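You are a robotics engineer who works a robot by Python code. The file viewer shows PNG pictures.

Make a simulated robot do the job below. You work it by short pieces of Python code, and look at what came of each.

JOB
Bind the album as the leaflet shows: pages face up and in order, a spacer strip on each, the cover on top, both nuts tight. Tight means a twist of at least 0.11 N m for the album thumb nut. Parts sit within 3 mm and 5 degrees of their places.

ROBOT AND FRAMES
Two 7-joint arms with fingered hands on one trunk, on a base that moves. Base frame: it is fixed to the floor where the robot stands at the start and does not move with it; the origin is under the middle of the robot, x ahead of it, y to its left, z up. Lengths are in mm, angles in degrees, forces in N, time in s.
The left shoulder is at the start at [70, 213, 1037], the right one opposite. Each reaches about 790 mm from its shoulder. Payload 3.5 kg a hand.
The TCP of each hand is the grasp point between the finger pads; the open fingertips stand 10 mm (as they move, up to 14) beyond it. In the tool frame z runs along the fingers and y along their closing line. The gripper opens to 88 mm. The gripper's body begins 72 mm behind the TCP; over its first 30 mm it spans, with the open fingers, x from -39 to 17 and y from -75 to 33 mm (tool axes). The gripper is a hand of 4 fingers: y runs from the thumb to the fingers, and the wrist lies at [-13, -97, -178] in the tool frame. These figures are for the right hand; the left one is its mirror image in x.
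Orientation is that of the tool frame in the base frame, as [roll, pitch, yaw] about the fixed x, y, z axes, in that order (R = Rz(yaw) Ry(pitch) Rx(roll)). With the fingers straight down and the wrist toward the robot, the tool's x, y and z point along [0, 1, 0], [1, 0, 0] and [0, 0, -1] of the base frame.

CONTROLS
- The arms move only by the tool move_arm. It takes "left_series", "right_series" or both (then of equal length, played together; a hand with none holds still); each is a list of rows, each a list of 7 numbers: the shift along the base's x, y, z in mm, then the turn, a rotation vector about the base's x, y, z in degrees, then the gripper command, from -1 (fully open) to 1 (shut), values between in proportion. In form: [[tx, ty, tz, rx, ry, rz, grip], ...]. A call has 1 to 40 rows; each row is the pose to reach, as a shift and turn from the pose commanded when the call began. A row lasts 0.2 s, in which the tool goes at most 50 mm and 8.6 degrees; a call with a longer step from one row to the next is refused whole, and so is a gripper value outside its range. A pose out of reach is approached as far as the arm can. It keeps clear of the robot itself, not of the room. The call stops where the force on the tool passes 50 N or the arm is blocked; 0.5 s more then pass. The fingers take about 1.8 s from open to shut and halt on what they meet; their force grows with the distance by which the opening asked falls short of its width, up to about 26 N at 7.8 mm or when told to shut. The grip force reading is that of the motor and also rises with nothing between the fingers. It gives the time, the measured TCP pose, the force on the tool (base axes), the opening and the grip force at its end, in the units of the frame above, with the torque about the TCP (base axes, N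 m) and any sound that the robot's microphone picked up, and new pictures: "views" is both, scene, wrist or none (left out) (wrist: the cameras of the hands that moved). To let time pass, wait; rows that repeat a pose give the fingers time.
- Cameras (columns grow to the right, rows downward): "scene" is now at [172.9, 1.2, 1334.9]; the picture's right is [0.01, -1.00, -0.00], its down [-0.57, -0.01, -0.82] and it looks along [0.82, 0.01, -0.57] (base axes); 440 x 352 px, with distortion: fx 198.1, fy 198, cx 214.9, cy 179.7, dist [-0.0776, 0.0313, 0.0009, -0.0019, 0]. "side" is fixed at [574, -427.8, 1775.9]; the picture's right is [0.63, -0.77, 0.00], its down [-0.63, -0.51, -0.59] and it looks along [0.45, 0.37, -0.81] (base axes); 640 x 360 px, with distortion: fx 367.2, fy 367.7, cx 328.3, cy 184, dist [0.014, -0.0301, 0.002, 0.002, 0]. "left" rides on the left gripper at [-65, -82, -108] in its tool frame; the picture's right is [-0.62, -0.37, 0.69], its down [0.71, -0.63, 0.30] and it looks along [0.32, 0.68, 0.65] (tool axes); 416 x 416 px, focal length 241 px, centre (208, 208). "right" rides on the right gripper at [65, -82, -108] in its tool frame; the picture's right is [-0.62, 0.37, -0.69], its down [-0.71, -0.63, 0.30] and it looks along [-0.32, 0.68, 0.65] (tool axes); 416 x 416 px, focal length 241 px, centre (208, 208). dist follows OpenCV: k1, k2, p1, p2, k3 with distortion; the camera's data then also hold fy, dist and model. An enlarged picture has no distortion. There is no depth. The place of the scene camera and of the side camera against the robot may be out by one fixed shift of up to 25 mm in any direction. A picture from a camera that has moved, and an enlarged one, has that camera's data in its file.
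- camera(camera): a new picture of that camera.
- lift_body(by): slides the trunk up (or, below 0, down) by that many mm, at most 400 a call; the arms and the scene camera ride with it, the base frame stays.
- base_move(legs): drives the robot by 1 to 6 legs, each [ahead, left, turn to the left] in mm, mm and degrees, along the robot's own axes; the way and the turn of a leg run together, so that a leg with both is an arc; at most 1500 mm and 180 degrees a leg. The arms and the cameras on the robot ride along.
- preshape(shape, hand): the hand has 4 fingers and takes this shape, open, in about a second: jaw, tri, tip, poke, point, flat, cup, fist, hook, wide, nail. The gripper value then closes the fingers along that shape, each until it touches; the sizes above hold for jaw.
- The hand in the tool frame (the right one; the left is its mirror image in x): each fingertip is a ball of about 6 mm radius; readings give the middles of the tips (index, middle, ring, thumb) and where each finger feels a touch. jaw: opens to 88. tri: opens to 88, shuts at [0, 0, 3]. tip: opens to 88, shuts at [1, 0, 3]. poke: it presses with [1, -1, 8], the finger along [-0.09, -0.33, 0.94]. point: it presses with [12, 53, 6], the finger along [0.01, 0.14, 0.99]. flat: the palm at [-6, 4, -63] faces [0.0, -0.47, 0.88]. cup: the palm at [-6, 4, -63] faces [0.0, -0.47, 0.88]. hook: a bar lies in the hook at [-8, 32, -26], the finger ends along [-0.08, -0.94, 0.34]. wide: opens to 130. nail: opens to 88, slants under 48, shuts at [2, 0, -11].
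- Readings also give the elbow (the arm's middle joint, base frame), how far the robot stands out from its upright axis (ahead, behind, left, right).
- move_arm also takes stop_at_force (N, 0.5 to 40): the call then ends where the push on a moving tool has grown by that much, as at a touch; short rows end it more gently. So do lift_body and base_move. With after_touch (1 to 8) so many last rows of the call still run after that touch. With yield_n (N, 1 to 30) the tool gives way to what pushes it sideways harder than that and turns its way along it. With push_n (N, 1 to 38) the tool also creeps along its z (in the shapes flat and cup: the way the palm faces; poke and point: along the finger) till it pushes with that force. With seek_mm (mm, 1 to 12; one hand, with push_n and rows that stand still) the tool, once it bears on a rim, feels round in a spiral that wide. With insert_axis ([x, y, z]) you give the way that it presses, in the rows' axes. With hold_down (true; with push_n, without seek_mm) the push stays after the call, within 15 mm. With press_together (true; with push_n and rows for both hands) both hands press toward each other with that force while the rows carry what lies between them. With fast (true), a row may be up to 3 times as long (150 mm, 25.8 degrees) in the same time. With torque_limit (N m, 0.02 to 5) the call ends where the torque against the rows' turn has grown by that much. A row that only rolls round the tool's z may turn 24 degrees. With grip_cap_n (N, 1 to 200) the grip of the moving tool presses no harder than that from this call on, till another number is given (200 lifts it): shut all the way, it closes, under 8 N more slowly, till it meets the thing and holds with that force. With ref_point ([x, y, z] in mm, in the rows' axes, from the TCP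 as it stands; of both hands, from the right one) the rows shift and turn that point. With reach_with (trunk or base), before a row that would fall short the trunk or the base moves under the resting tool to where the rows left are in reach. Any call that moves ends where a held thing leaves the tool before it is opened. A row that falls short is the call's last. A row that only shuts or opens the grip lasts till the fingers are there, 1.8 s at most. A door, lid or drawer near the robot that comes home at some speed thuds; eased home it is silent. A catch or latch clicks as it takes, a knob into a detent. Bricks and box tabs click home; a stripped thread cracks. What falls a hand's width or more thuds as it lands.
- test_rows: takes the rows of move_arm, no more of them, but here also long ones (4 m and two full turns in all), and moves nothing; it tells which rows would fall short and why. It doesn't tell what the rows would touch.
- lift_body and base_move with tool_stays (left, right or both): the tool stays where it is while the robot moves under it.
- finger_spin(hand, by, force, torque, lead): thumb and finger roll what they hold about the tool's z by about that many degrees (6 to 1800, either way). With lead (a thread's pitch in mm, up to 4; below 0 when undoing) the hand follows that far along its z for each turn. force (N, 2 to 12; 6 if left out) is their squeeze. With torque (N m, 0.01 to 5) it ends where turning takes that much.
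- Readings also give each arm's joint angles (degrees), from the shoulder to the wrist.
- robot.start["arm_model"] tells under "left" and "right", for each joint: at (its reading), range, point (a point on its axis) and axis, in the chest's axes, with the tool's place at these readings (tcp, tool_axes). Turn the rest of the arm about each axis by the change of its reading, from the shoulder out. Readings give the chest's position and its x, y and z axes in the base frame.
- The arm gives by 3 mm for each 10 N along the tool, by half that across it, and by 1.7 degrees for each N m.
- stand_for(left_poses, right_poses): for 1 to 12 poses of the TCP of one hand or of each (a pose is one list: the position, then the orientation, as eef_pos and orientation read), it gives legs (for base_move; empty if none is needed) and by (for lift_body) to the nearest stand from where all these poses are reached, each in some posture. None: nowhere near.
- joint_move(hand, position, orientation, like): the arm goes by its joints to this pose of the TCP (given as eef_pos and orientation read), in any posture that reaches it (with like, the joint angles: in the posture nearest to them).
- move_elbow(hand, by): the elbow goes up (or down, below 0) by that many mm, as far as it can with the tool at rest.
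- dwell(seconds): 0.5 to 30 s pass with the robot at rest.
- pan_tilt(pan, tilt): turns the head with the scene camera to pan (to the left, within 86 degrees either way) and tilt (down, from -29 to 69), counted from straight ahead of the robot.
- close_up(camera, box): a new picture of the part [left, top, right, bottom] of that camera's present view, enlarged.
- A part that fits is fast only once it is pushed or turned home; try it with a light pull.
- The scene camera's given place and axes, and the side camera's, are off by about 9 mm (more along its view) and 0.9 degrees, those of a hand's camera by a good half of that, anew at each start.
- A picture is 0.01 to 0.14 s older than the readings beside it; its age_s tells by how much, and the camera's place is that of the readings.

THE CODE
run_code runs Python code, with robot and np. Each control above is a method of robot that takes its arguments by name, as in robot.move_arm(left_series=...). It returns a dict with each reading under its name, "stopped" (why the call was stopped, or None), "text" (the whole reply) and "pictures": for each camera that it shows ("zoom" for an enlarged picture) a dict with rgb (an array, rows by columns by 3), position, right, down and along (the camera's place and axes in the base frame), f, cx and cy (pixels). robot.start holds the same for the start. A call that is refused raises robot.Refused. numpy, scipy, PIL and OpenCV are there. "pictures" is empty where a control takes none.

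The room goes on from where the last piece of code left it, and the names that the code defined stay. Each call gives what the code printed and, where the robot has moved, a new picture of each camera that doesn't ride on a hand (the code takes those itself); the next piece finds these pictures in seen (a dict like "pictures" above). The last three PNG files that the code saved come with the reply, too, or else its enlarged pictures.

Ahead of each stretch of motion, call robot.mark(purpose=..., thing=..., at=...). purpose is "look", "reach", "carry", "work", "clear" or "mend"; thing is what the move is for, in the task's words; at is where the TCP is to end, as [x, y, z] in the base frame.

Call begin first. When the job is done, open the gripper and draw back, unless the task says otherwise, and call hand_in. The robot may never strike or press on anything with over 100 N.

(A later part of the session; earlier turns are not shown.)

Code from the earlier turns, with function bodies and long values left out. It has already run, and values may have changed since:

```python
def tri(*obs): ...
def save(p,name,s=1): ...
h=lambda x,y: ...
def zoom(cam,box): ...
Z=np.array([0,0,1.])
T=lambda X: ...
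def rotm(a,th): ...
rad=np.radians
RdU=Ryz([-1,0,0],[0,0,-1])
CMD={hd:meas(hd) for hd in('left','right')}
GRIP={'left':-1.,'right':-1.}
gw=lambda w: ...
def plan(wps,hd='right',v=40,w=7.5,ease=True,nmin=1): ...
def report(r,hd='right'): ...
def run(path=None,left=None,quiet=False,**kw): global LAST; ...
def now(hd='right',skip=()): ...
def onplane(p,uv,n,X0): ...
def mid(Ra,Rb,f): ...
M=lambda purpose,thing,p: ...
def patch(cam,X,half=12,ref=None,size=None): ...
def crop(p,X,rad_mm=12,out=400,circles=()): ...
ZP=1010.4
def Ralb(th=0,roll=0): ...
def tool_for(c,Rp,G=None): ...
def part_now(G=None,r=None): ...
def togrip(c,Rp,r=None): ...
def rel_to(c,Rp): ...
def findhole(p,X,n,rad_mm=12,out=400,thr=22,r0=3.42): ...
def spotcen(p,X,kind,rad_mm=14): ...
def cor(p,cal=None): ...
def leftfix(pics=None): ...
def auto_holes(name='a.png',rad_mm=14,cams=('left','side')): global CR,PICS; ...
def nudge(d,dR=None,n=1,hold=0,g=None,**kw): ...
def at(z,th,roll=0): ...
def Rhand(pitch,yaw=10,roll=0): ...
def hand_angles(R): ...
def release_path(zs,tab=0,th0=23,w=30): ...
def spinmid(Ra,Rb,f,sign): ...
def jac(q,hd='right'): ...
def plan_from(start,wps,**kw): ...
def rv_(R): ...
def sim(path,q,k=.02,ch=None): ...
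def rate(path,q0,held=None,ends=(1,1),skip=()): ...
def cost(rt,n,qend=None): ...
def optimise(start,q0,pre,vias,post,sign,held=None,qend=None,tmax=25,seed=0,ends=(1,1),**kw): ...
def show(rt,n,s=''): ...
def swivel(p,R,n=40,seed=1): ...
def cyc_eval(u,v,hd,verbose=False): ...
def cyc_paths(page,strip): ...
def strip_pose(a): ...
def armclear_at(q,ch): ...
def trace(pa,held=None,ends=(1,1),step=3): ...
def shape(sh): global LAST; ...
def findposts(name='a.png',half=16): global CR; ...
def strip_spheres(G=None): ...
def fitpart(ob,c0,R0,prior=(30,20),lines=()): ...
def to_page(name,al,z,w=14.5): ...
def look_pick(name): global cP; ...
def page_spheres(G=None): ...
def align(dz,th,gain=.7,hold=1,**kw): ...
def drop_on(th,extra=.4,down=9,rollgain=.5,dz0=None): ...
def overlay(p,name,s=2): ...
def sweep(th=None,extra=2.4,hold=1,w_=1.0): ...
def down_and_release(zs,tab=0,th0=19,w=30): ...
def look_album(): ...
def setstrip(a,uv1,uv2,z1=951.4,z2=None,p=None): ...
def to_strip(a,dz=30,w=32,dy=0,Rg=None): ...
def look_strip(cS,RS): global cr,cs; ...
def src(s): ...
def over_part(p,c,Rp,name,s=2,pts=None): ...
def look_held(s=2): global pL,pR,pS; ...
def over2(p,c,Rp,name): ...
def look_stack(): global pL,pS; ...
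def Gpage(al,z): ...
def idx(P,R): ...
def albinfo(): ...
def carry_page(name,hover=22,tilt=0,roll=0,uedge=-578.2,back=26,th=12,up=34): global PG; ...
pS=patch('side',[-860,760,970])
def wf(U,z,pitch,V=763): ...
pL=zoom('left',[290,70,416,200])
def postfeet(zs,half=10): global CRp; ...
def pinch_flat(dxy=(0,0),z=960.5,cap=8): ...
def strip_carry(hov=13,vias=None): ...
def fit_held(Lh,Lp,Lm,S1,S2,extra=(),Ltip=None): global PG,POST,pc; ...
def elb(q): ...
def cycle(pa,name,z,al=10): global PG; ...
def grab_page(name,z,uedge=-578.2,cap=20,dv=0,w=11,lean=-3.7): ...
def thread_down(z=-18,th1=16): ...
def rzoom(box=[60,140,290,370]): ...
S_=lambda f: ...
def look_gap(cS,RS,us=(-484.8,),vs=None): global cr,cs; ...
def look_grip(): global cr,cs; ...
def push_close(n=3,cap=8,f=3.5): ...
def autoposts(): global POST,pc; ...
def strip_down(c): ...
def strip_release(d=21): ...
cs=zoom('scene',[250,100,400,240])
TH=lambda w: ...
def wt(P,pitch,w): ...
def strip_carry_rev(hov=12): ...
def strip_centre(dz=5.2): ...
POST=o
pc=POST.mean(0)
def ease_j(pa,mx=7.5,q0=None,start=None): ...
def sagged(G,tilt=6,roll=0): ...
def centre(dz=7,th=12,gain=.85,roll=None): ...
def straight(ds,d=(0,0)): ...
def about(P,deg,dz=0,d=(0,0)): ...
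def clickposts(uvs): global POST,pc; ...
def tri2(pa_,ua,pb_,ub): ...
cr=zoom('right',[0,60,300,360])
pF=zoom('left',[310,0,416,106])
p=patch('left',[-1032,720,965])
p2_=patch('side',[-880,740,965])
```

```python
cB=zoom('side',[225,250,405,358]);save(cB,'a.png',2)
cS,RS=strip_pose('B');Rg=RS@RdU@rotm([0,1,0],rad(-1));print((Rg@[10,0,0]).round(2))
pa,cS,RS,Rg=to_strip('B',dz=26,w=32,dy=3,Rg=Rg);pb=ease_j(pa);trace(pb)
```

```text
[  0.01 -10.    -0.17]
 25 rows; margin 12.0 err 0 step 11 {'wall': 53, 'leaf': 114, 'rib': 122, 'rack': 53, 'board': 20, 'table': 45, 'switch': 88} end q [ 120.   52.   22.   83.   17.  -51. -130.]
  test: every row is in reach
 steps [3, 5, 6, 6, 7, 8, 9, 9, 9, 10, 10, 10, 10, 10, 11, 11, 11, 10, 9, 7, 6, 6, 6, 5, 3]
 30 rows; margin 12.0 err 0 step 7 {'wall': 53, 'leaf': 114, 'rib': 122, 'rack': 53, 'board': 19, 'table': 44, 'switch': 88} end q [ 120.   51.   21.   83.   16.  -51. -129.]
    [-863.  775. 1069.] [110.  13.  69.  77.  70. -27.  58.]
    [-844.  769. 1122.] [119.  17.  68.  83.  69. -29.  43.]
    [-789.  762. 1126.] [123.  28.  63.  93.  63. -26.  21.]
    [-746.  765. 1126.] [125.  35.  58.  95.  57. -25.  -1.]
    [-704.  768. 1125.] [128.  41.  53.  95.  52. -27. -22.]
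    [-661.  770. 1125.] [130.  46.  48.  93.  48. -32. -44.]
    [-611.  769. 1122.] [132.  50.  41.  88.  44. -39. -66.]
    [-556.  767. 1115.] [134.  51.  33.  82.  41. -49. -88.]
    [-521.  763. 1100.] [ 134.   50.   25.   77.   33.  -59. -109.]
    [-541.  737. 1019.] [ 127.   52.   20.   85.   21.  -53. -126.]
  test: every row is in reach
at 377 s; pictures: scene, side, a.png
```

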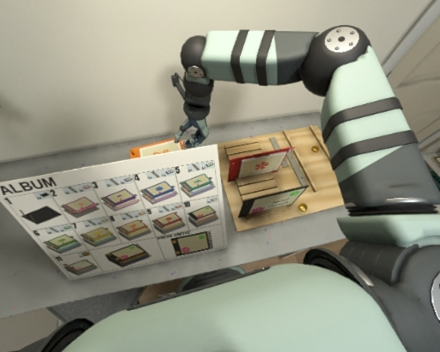

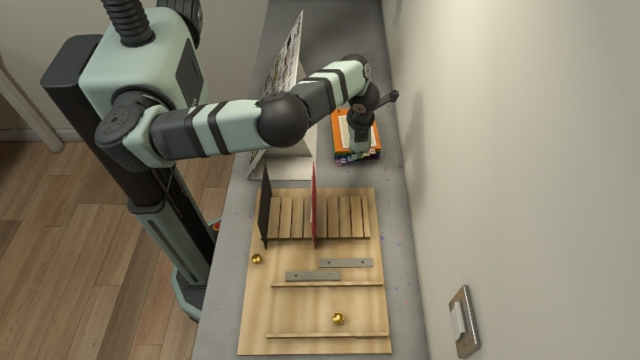

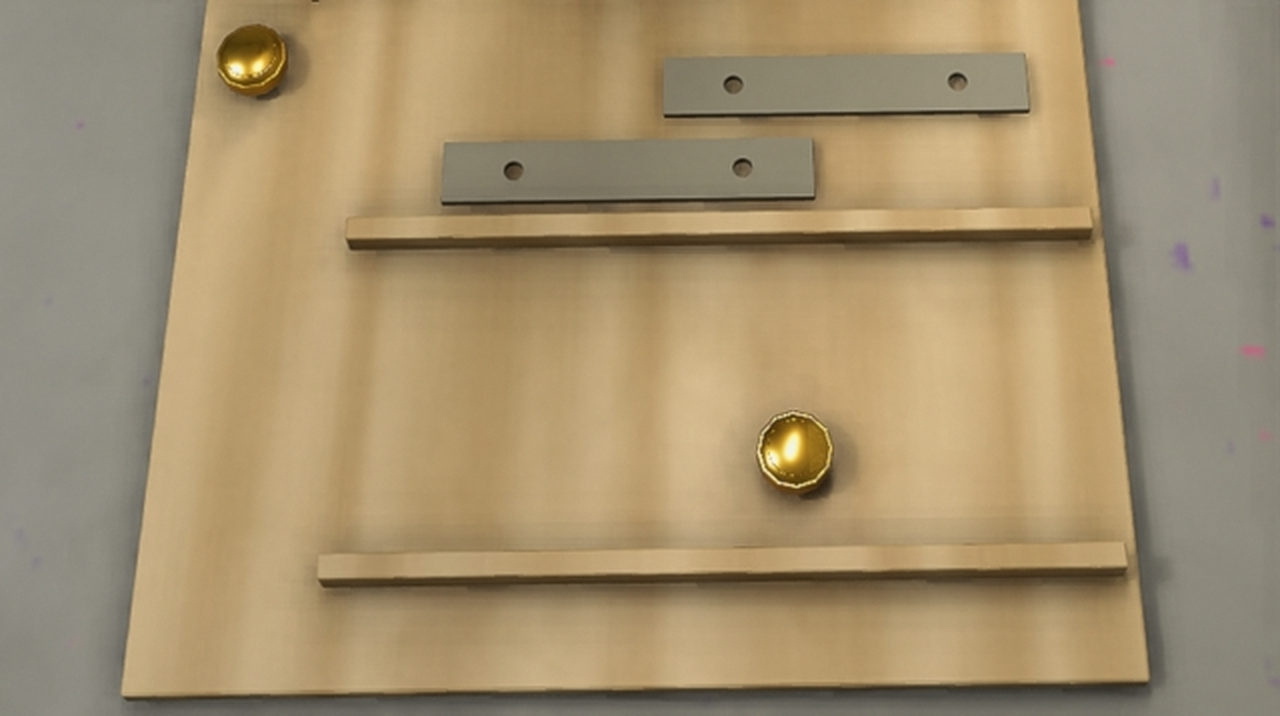

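```python
p0,R0=CMD['right'];S_=lambda f:spinmid(R0,Rg,f,-1);g=gw(32)
pa=plan([(p0+[0,0,50],S_(.04),GRIP['right']),([-800,770,1118],S_(.22),g),([-680,772,1118],S_(.55),g),([-572,762,1085],S_(.86),g),(cS+[0,0,55],Rg,g),(cS+[0,0,26],Rg,g)],v=44,w=8)
pb=ease_j(pa,8.5);trace(pb,step=0)
```

```text
steps [3, 6, 7, 8, 8, 8, 9, 9, 9, 9, 10, 10, 10, 10, 10, 10, 9, 9, 9, 9, 9, 8, 4, 3]
 26 rows; margin 15.0 err 0 step 8 {'wall': 58, 'leaf': 111, 'rib': 121, 'rack': 53, 'board': 20, 'table': 45, 'switch': 104} end q [ 120.   51.   21.   83.   16.  -51. -130.]
  test: every row is in reach
at 377 s; pictures: scene, side
```

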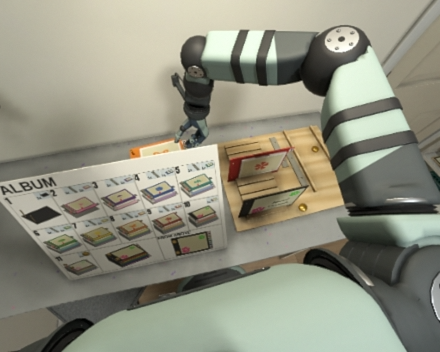

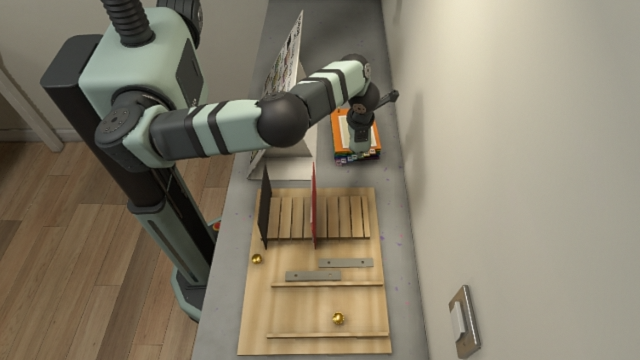

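```python
M('reach','spacer strip',cS+[0,0,7]);r=run(pb);now();c0,_=strip_pose('B');look_gap(c0,RS,us=())
```

```text
t=382.5 stop=None p=[-539.6   734.63  976.  ] dp=[ 2.05 -1.43 -1.4 ] dR=[-0.1   0.1  -0.28] F=[-0.47  0.53 -0.4 ] w=31.3 gf=0.0 q=[ 117.   54.   29.   83.   26.  -50. -136.] elb=[-426.  508. 1330.] chestz=1268.2
  clear hand {'wall': 117, 'leaf': 279, 'rib': 232, 'rack': 51, 'board': 3, 'table': 28, 'switch': 110} arm {'wall': 116, 'leaf': 247, 'rib': 242, 'rack': 121, 'board': 148, 'table': 173, 'switch': 108}
[array([-560.93,  726.65,  972.91]), array([-560.48,  741.77,  971.95]), array([-532.85,  754.59, 1022.01]), array([-516.7 ,  734.89,  973.87])]
at 383 s; pictures: scene, side, a.png, b.png
```

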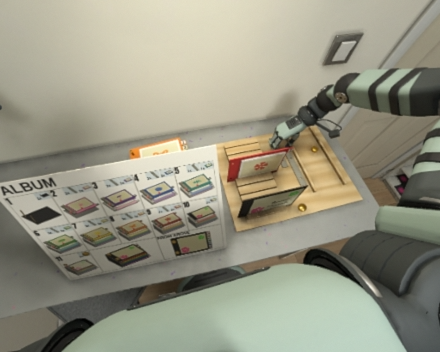

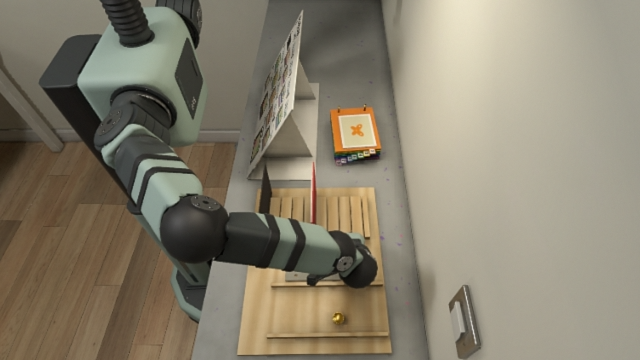

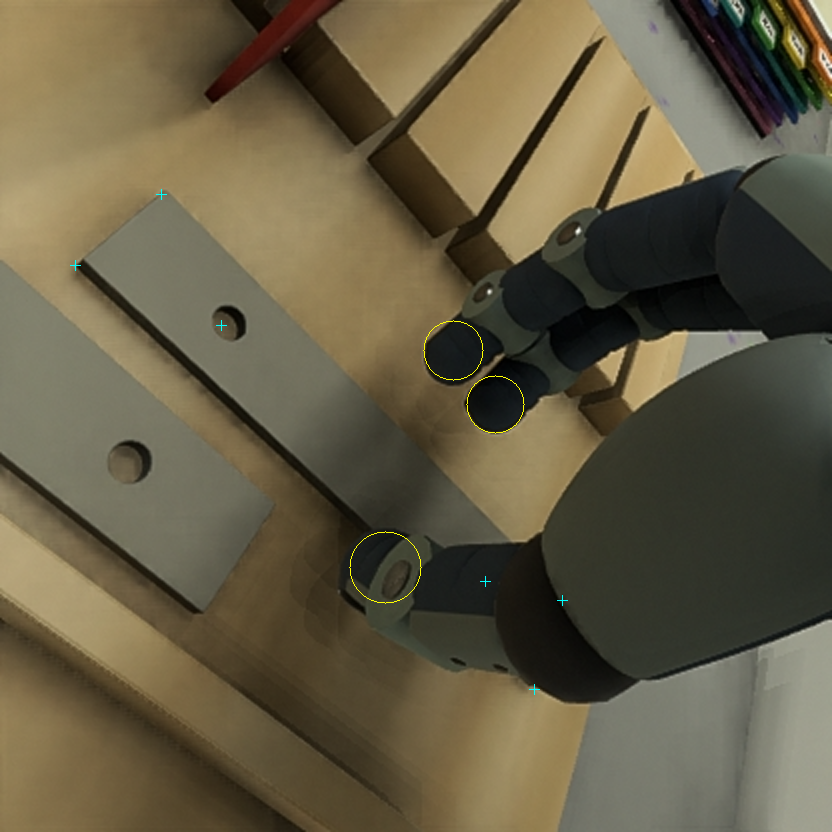

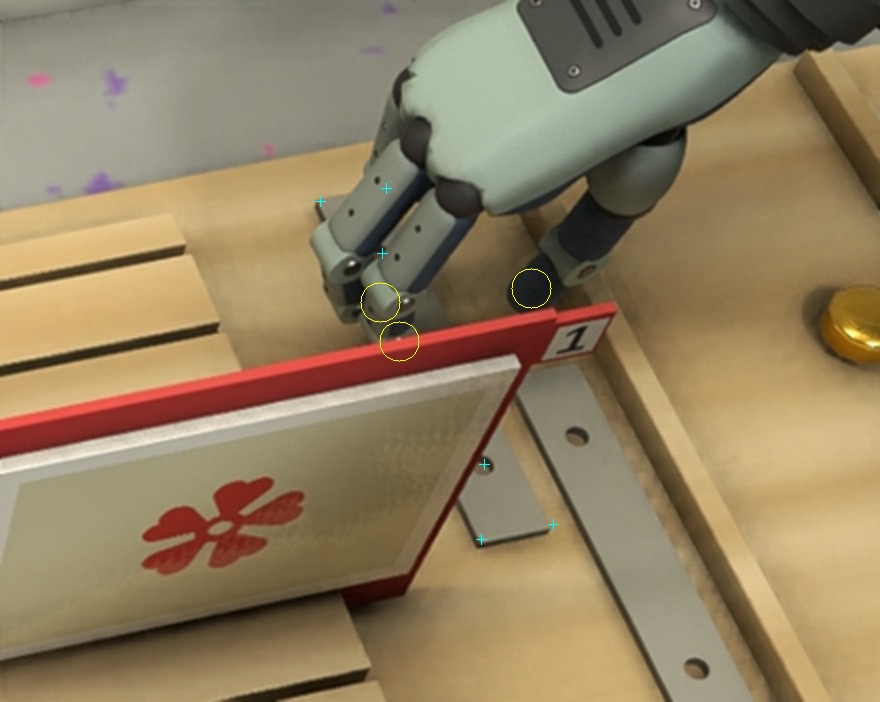

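```python
p0,R0=CMD['right'];g=GRIP['right']
r=run([(p0+[-1.2,.6,-6],R0,g),(p0+[-2,1,-12],R0,g),(p0+[-2,1,-16],R0,g)]);r=push_close()
if r['right_finger_force']>4 and sum(t is not None for t in r['right_touch'])>=3:
    M('carry','spacer strip',pc+[0,0,-10]);p0,R0=CMD['right'];r=run([(p0+[0,0,x],R0,1.) for x in(1,6,14,24)]);PG=(np.array([3,-3,8.5]),RdU.T);look_grip()
else: look_gap(c0,RS,us=())
```

```text
t=384.1 stop=None p=[-542.61  735.87  959.5 ] dp=[ 1.04 -1.2  -1.9 ] dR=[-0.1   0.2  -0.28] F=[ 0.15 -0.13  0.  ] w=31.3 gf=0.1 q=[ 114.   54.   30.   82.   24.  -49. -135.] elb=[-428.  516. 1321.] chestz=1268.2
  push 3.7 957.8 [[10.8, 22.2, 10.0], [-5.7, 19.9, 9.9], None, [3.1, -26.1, 10.5]]
t=386.2 stop=None p=[-542.35  736.18  958.7 ] dp=[0. 0. 0.] dR=[0. 0. 0.] F=[-0.42 -0.04  3.  ] w=13.1 gf=4.8 q=[ 114.   54.   30.   82.   23.  -49. -135.] elb=[-428.  516. 1318.] chestz=1268.2
   left_mean force [0.11, 0.2, -0.03]
   right_mean force [-0.55, -0.19, 3.7]
   right_touch [[7.4, 8.2, 7.4], [-6.9, 7.1, 7.3], None, [0.0, -16.9, 8.6]]
[[8.3, 10.9, 4.3], [-7.4, 11.2, 3.9], [-20.7, -6.6, -45.7], [0.6, -18.3, 3.0]]
t=387.5 stop=None p=[-542.96  736.69  981.3 ] dp=[-0.61  0.52 -1.4 ] dR=[ 0.1  0.1 -0.2] F=[0.38 0.6  0.4 ] w=12.3 gf=7.8 q=[ 118.   54.   28.   83.   26.  -50. -135.] elb=[-427.  509. 1334.] chestz=1268.2
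   right_touch [None, [-4.6, 10.3, 10.2], None, [-3.7, -12.0, 7.7]]
at 388 s; pictures: scene, side, a.png, b.png
```

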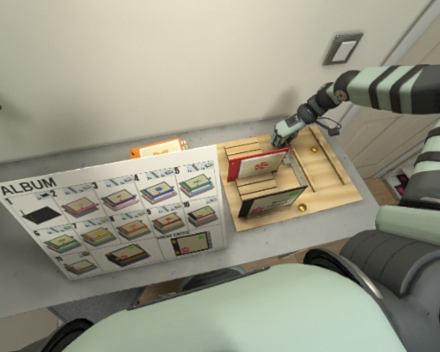

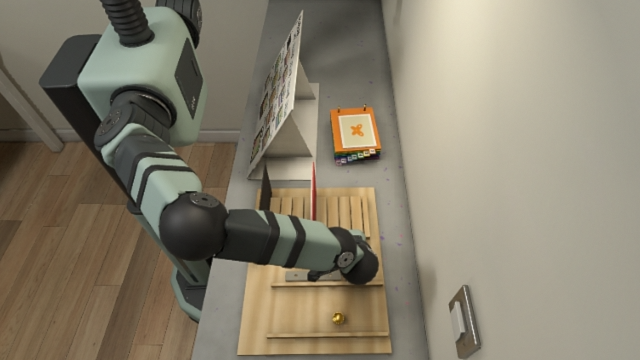

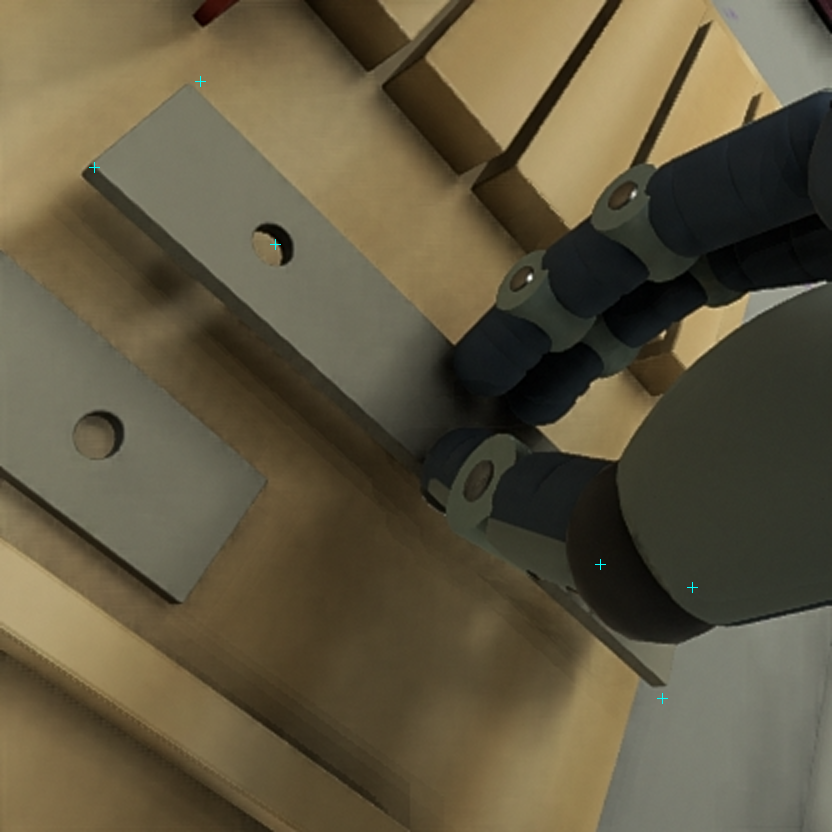

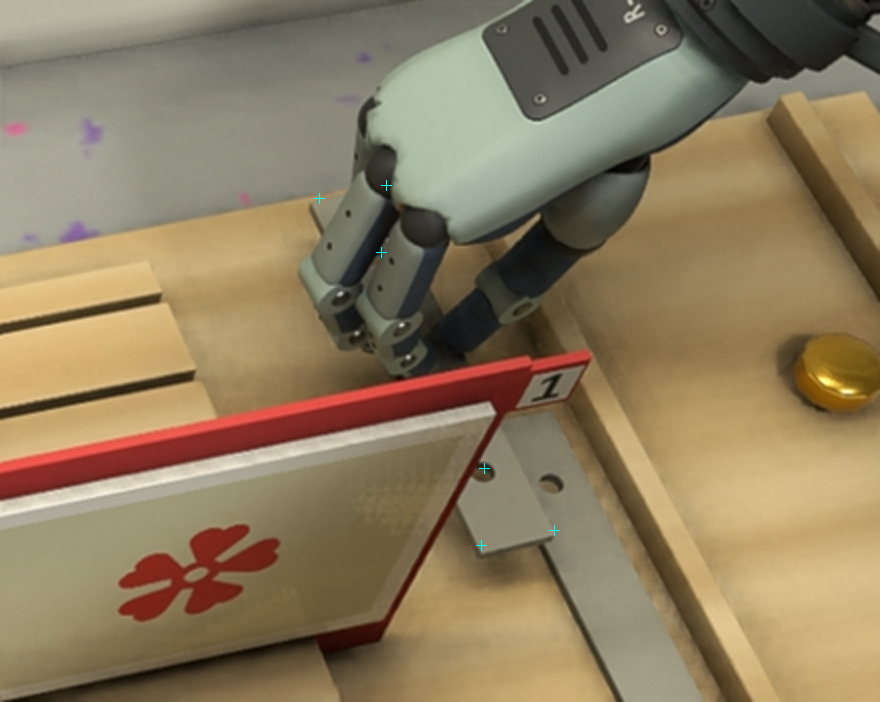

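```python
c0,R0_=part_now()
ob=[(cr,h(272.5,244.5),(0,-40,0)),(cr,h(191,82),(-11,-64,0)),(cr,h(92,166),(11,-64,0)),(cr,h(667,683),(11,64,0)),(cs,h(483,471),(0,-40,0)),(cs,h(553,533),(11,-64,0)),(cs,h(480,549),(-11,-64,0)),(cs,h(310,203),(-11,64,0))]
ln=[(cr,h(453,344),(-11,0,0),(0,1,0),.5),(cr,h(420,455),(11,0,0),(0,1,0),.5)]
c,Rp=fitpart(ob,c0,R0_,prior=(6,4),lines=ln);PG=togrip(c,Rp);print(PG[0],PG[1].round(3),np.degrees(rv_(PG[1]@RdU)))
r=robot.dwell(seconds=.5);LAST=r;report(r,'right');print(r['right_fingertips']);look_grip()
```

```text
fit res [0.3 0.3 0.3 0.1 0.2 0.3 0.3 0.2] [-0.6  0.7]
[ 3.39 -1.57  9.22] [[-0.02 -1.    0.01]
 [-1.    0.02  0.04]
 [-0.04 -0.01 -1.  ]] [ 2.59 -0.4  -1.2 ]
t=388.0 stop=None p=[-542.89  736.63  981.3 ] dp=[-0.53  0.45 -1.4 ] dR=[0.  0.1 0. ] F=[-0.47  0.53 -0.3 ] w=11.3 gf=8.1 q=[ 118.   54.   28.   83.   26.  -50. -135.] elb=[-427.  509. 1334.] chestz=1268.2
   left_mean force [-0.15, 0.38, -0.22]
   right_mean force [0.02, -0.02, -0.03]
   right_touch [None, [-5.3, 10.8, 10.0], None, [-4.1, -11.9, 7.7]]
[[6.5, 6.1, 1.3], [-7.9, 10.4, 4.7], [-20.7, -3.2, -54.8], [0.5, -11.5, 1.8]]
at 388 s; pictures: scene, side, a.png, b.png
```

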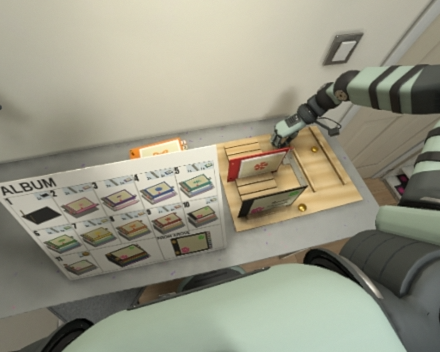

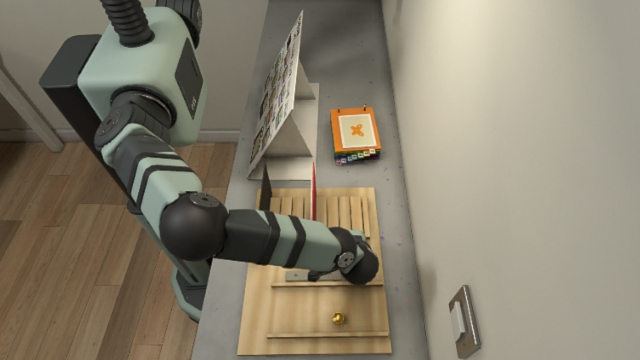

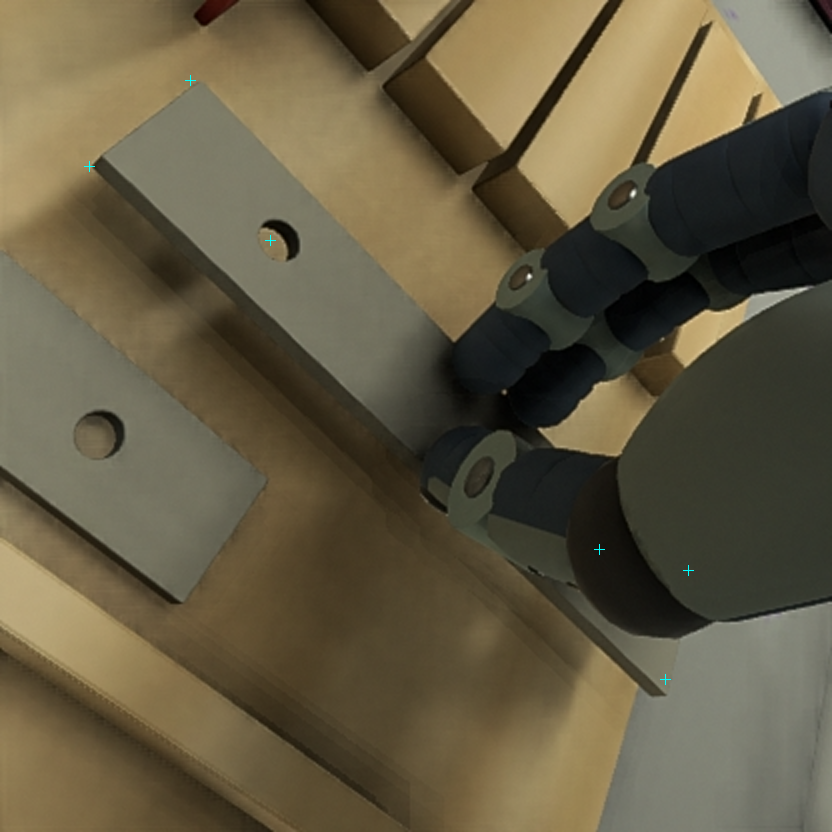

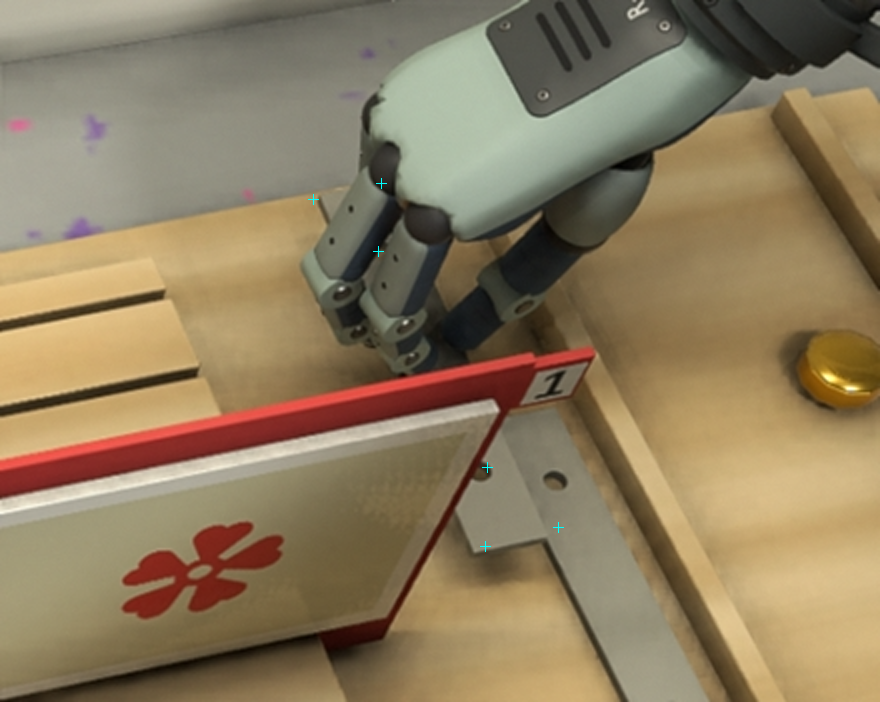

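```python
M('mend','spacer strip',CMD['right'][0]-[0,0,22]);p0,R0=CMD['right']
r=run([(p0-[0,0,x],R0,1.) for x in(7,14,18.5)]+[(p0-[0,0,19.5],R0,gw(33))]);c0,RS=strip_pose('B');look_gap(c0,RS,us=())
```

```text
t=389.3 stop=None p=[-541.56  736.03  961.2 ] dp=[ 0.79 -0.15 -2.  ] dR=[0.  0.2 0. ] F=[-0.56 -0.05  1.6 ] w=26.3 gf=0.1 q=[ 115.   54.   29.   82.   23.  -49. -135.] elb=[-428.  514. 1320.] chestz=1268.2
[array([-562.78,  727.63,  957.2 ]), array([-562.55,  744.02,  957.56]), array([-535.24,  755.84, 1010.91]), array([-520.26,  736.62,  959.37])]
at 389 s; pictures: scene, side, a.png, b.png
```

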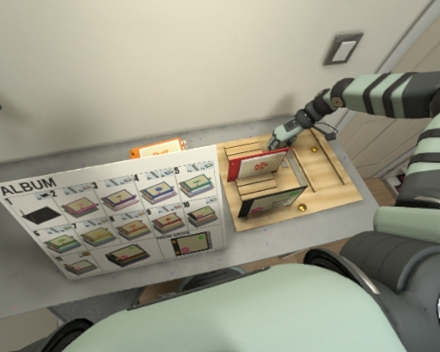

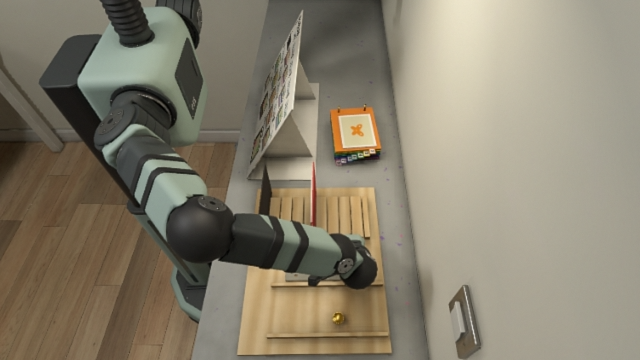

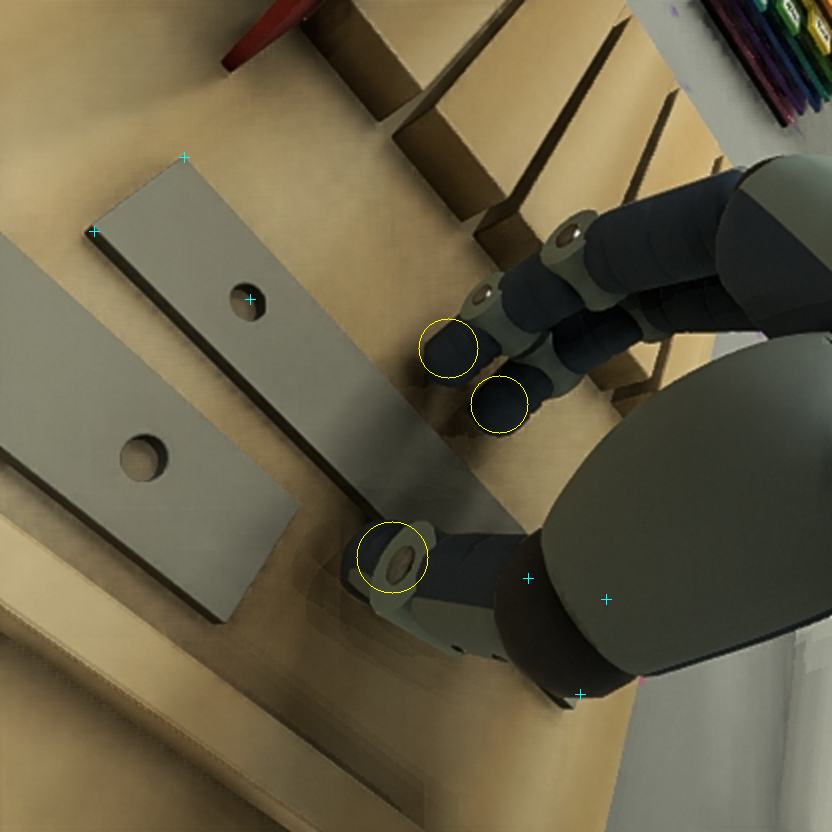

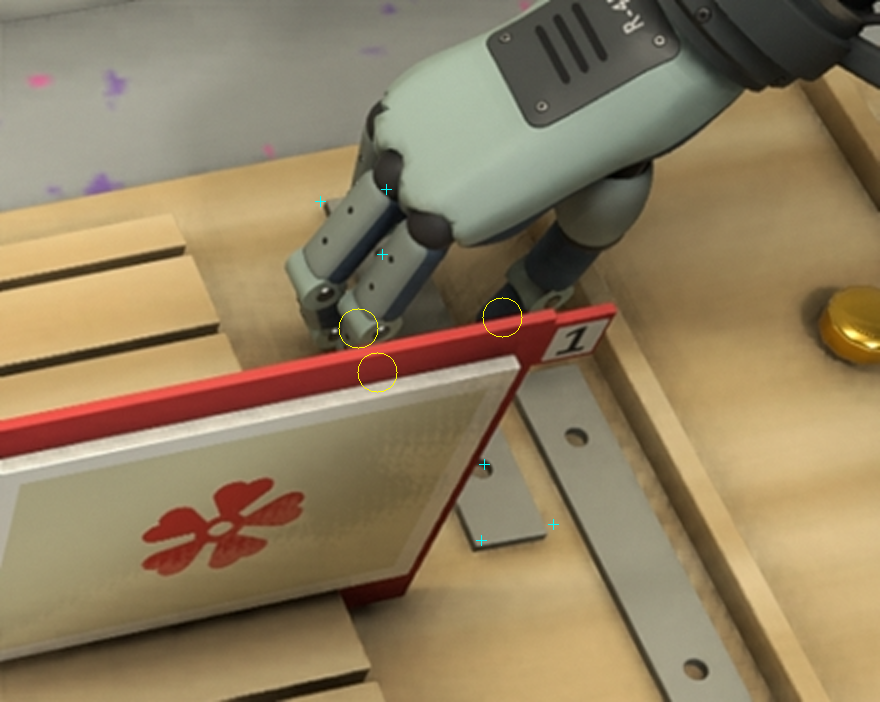

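```python
p0,R0=CMD['right'];CMD['right']=(p0,R0)
R1=R0@rotm([0,1,0],rad(-.8));r=run([(p0+[0,-1.5,-2],R1,GRIP['right'])],quiet=True)
r=push_close(n=5,cap=5,f=4)
if r['right_finger_force']>3 and sum(t is not None for t in r['right_touch'])>=3:
    M('carry','spacer strip',pc+[0,0,-10]);p0,R0=CMD['right'];r=run([(p0+[0,0,x],R0,1.) for x in(2,8,16,24)]);print(r['right_fingertips']);PG=(np.array([2,-3,8.]),RdU.T);look_grip()
else: look_gap(c0,RS,us=())
```

```text
push 5.3 956.1 [[10.8, 22.6, 9.8], None, None, [4.2, -26.9, 11.1]]
t=392.6 stop=None p=[-542.42  734.4   958.4 ] dp=[0. 0. 0.] dR=[0. 0. 0.] F=[0.85 0.07 5.5 ] w=15.2 gf=4.9 q=[ 115.   55.   29.   83.   22.  -48. -135.] elb=[-427.  513. 1323.] chestz=1267.6
   left_mean force [0.12, 0.12, -0.18]
   right_mean force [0.3, 0.26, 3.59]
   right_touch [[8.5, 9.0, 6.7], [-6.2, 9.4, 7.9], None, [-2.2, -12.0, 7.8]]
[[8.2, 11.5, 2.6], [-7.1, 11.0, 2.4], [-20.9, -5.5, -50.0], [-0.4, -13.6, 0.2]]
t=393.8 stop=None p=[-542.23  734.77  982.4 ] dp=[0.18 0.37 0.  ] dR=[-0.  -0.1 -0. ] F=[0.05 0.22 0.6 ] w=14.0 gf=4.5 q=[ 120.   55.   27.   85.   25.  -49. -135.] elb=[-423.  507. 1335.] chestz=1269.2
   right_touch [[10.4, 8.7, 8.8], [-4.4, 8.6, 9.1], None, [-4.3, -14.1, 7.4]]
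[[7.4, 9.2, 2.7], [-7.1, 11.0, 2.4], [-21.1, -3.6, -54.3], [-0.4, -12.2, 1.4]]
at 394 s; pictures: scene, side, a.png, b.png
```

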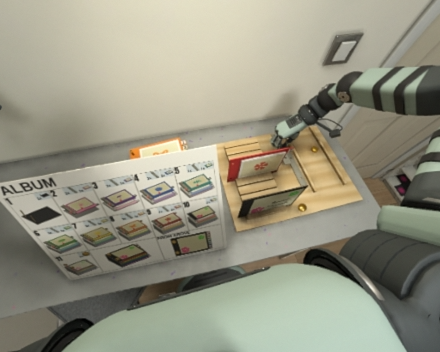

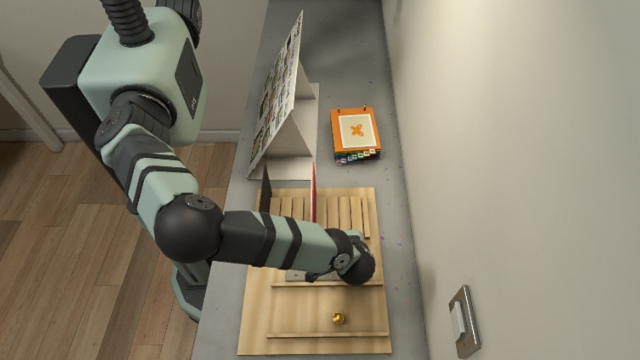

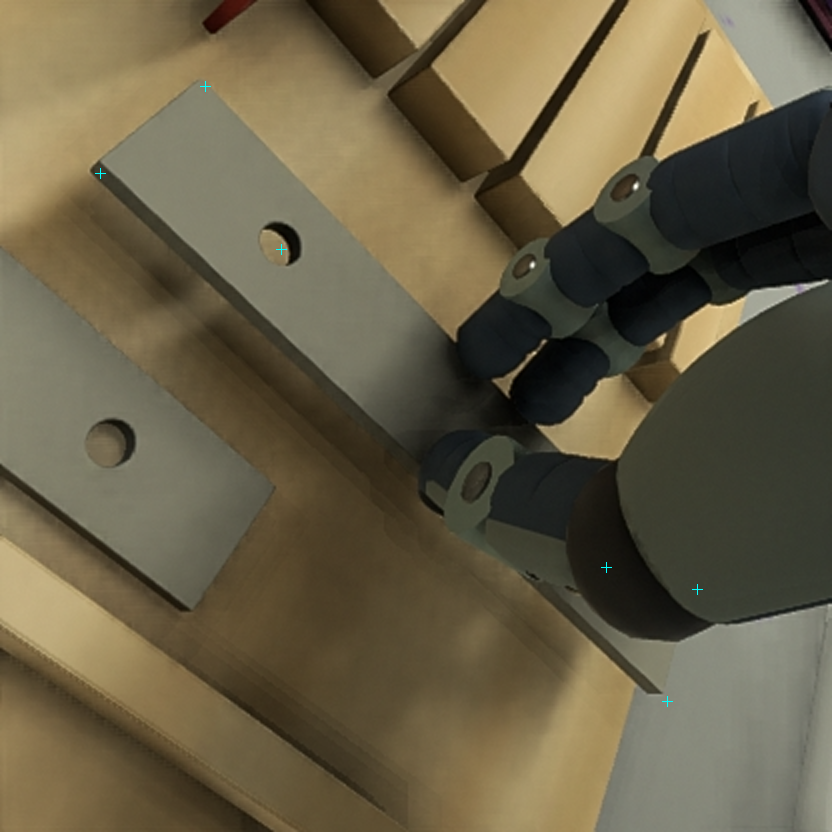

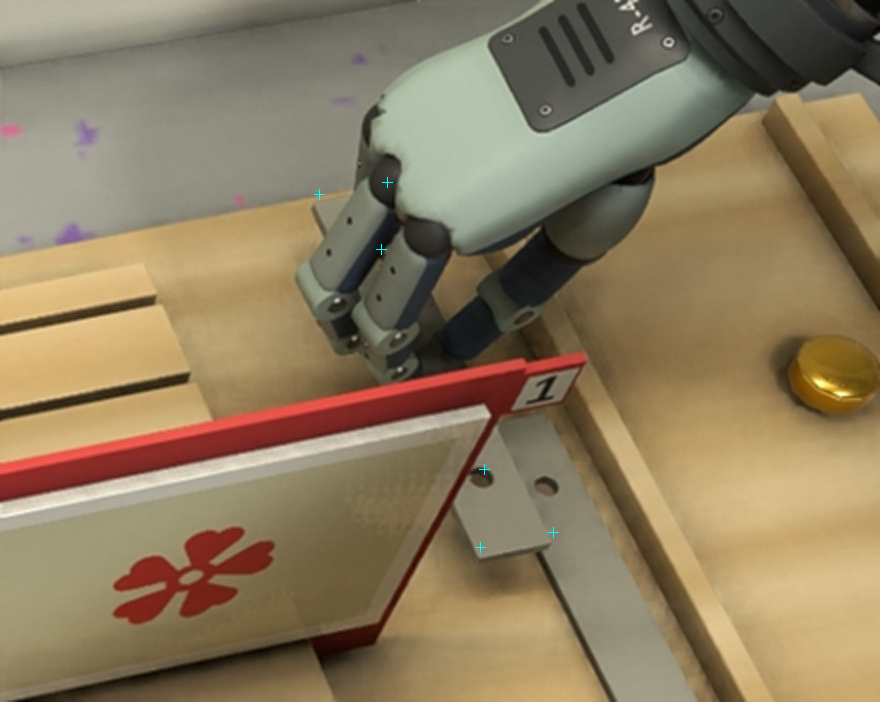

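```python
c0,R0_=part_now()
ob=[(cr,h(279.5,243.5),(0,-40,0)),(cr,h(200,79),(-11,-64,0)),(cr,h(99,162),(11,-64,0)),(cr,h(663,691),(11,64,0)),(cs,h(481.5,477),(0,-40,0)),(cs,h(550,542),(11,-64,0)),(cs,h(478,555),(-11,-64,0)),(cs,h(313,205),(-11,64,0))]
ln=[(cr,h(456,341),(-11,0,0),(0,1,0),.5),(cr,h(420,456),(11,0,0),(0,1,0),.5)]
c,Rp=fitpart(ob,c0,R0_,prior=(6,4),lines=ln);PG=togrip(c,Rp);print(PG[0],np.degrees(rv_(PG[1]@RdU)))
pa=strip_carry(hov=12,vias=[([-580,762,1080],.15),([-700,772,1100],.45),([-870,771,1092],.85)]);pb=ease_j(pa)
```

```text
fit res [0.8 0.1 0.2 0.5 0.3 0.9 0.4 0.5] [0.1 0.8]
[ 3.37 -1.48  9.33] [ 1.94  0.18 -0.2 ]
 15 rows; margin 16.0 err 0 step 7 {'wall': 71, 'leaf': 54, 'rib': 65, 'rack': 10, 'board': 66, 'table': 91, 'switch': 106} end q [103.  -7.  55.  59.  18. -37. -88.]
    [-542.  734. 1005.] [ 123.   55.   26.   85.   26.  -50. -134.]
    [-610.  767. 1089.] [ 129.   47.   33.   85.   29.  -54. -123.]
    [-743.  772. 1099.] [ 123.   36.   46.   90.   25.  -45. -106.]
    [-871.  771. 1092.] [116.  20.  54.  84.  22. -39. -95.]
    [-999.  773. 1068.] [108.  -1.  57.  65.  20. -38. -88.]
  test: every row is in reach
 steps [4, 6, 5, 5, 6, 6, 5, 5, 5, 6, 7, 7, 7, 4, 2]
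at 394 s; pictures: scene, side
```

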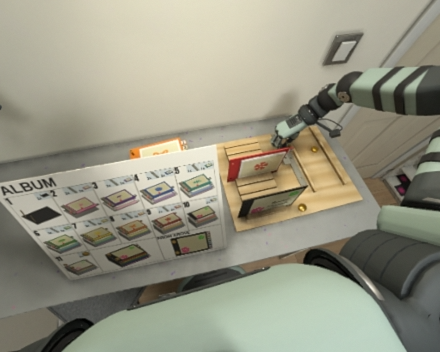

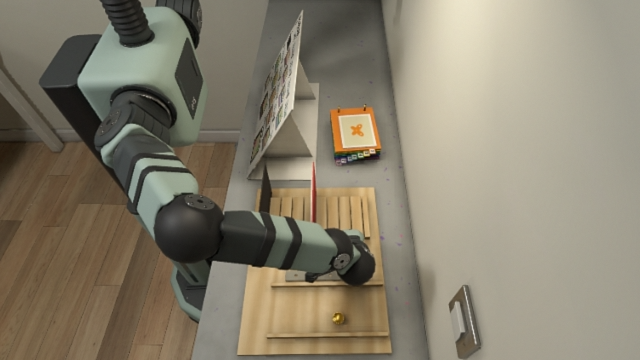

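```python
p0,R0=CMD['right'];end=tool_for(pc+[0,0,12],Ralb());Re=end[1];f=lambda x:mid(R0,Re,x)
pa=plan([(p0+[0,16,32],f(.03)),([-572,771,1072],f(.15)),([-700,773,1098],f(.45)),([-870,771,1090],f(.85)),(end[0]+[22,0,35],Re),end],v=38,w=8);res=rate(pa,LAST['right_joint angles'],strip_spheres());show(res,len(pa),'carry')
```

```text
carry 17 rows; margin 16.0 err 0 step 6 {'wall': 68, 'leaf': 52, 'rib': 64, 'rack': 28, 'board': 55, 'table': 80, 'switch': 91} end q [103.  -7.  55.  59.  18. -37. -87.]
at 394 s; pictures: none, as the robot has not moved
```

```python
r=run(pa);now();look_held()
```

```text
t=398.4 stop=None p=[-1023.78   772.84  1032.1 ] dp=[-0.21  0.12  0.32] dR=[-0.06 -0.24  0.09] F=[ 0.19  0.23 -0.1 ] w=13.9 gf=4.5 q=[103.  -6.  57.  60.  20. -37. -89.] elb=[-715.  613. 1319.] chestz=1266.4
   right_touch [[10.4, 8.8, 9.1], [-3.2, 9.6, 8.7], None, [-5.1, -12.6, 8.5]]
  clear hand {'wall': 82, 'leaf': 86, 'rib': 80, 'rack': 177, 'board': 232, 'table': 83, 'switch': 509} arm {'wall': 80, 'leaf': 41, 'rib': 106, 'rack': 151, 'board': 246, 'table': 226, 'switch': 374}
[-0.17  0.11 12.33] roll -0.1 tilt 0.2 yaw 0.1
at 398 s; pictures: scene, side, a.png, b.png, c.png
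```

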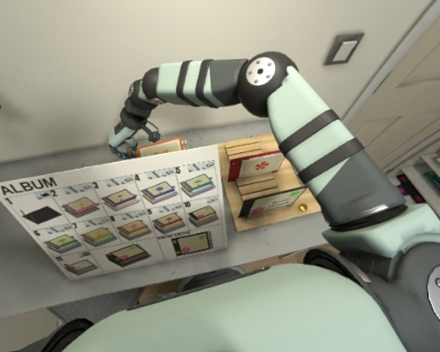

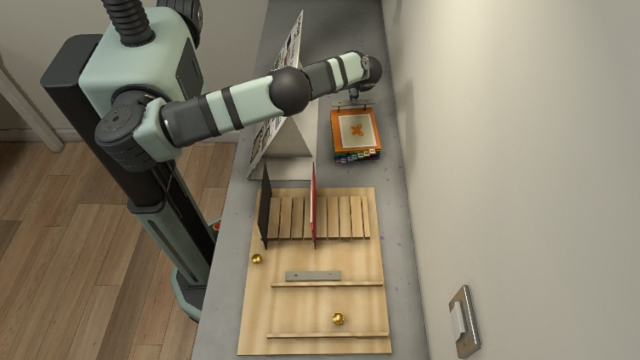

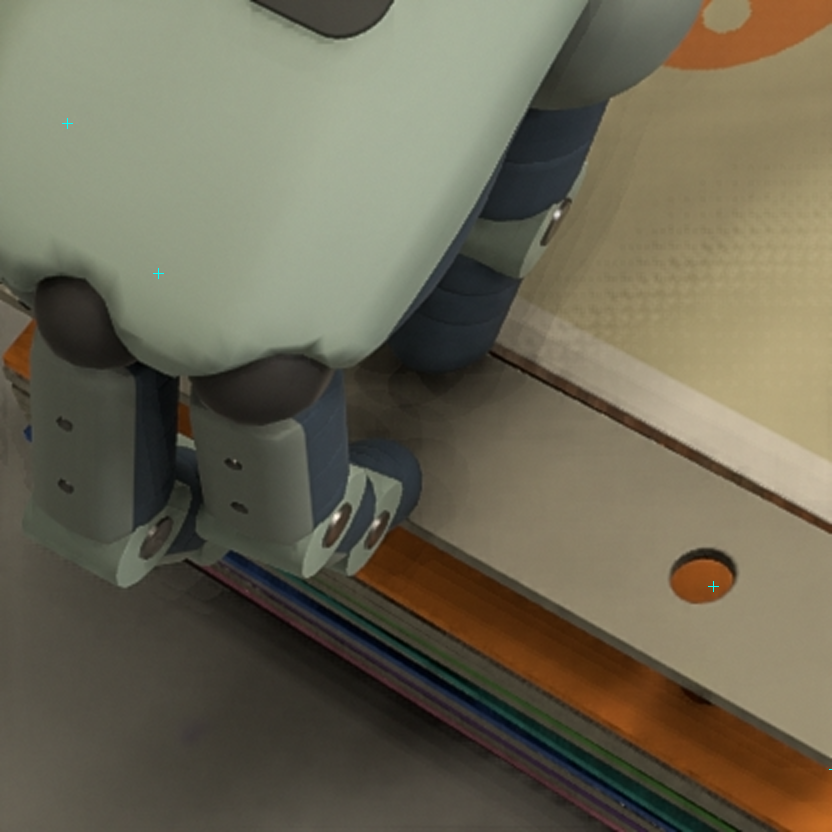

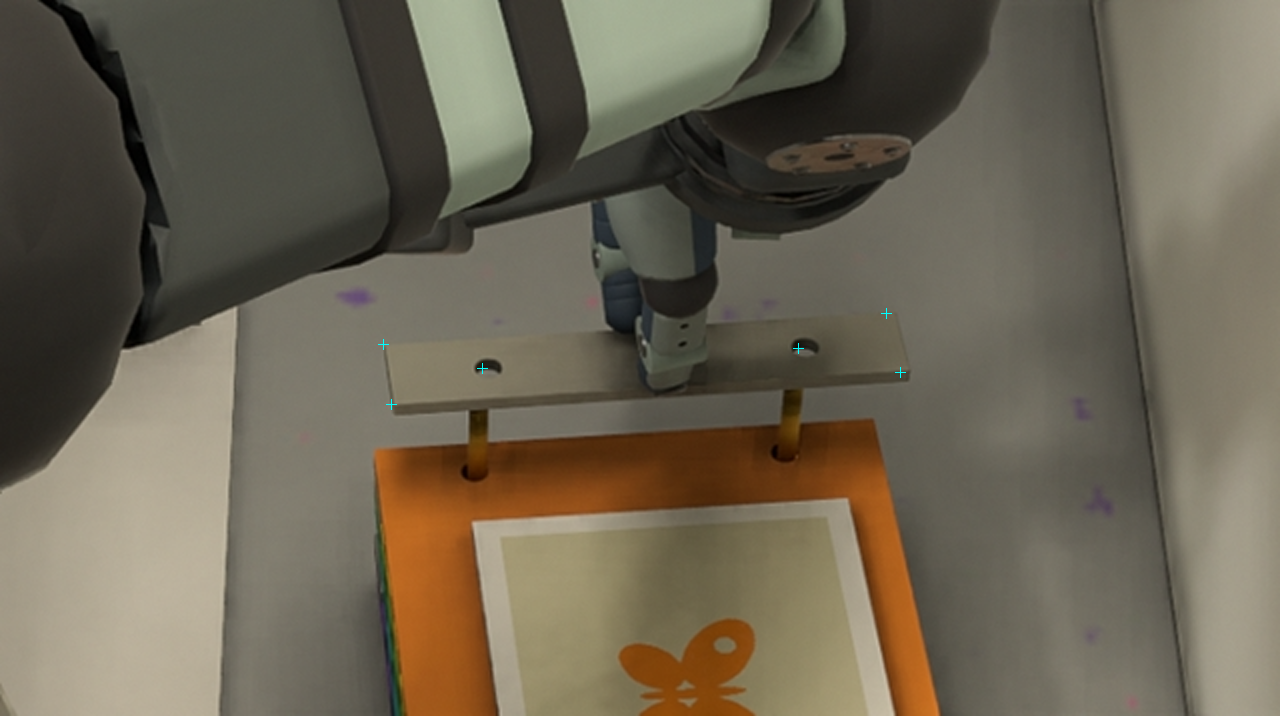

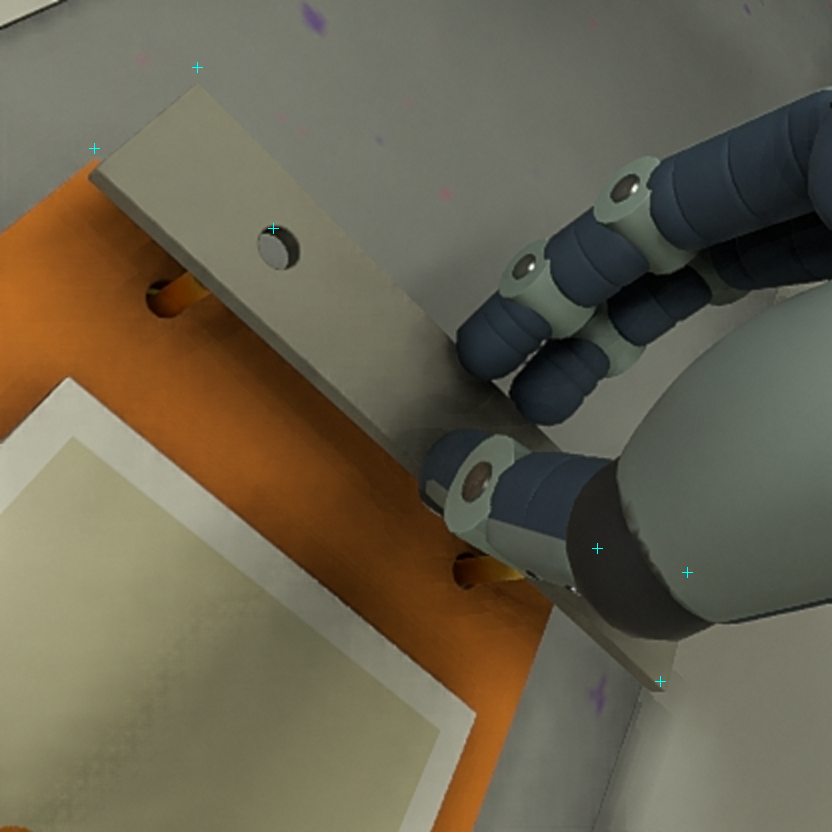

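```python
c,Rp=fit_held((703.5,575),[(495,357),(825,531)],[(412,521),(640,651),(825,755)],(488,367),(805,347),
  extra=[(pS,(393,405),(11,-64,0),1),(pS,(910,371),(11,64,0),1),(pS,(386,345),(-11,-64,0),1),(pS,(897,313),(-11,64,0),1)])
strip_centre(dz=5.8)
```

```text
fit res [0.1 0.2 0.1 1.2 0.9 0.9 1.4] [ 0.1  0.  -0.   0.  -0.1]
[-0.28  1.63 12.66] roll -0.4 tilt -1.4 yaw 0.5 [[0.1, 1.8, 12.9], [-0.7, 1.5, 12.4]]
t=399.2 stop=None p=[-1023.02   771.42  1023.9 ] dp=[ 0.31  0.58 -1.03] dR=[-0.19 -0.02  0.25] F=[ 0.06  0.08 -0.4 ] w=13.9 gf=5.1 q=[102.  -5.  59.  60.  23. -35. -92.] elb=[-712.  615. 1310.] chestz=1268.2
   right_touch [[9.9, 9.3, 7.8], [-3.3, 9.3, 9.2], None, [-4.9, -12.6, 7.8]]
[0.49 0.25 4.45] roll -0.1 tilt -1.2 yaw 0.2
at 399 s; pictures: scene, side, a.png, b.png, c.png
```

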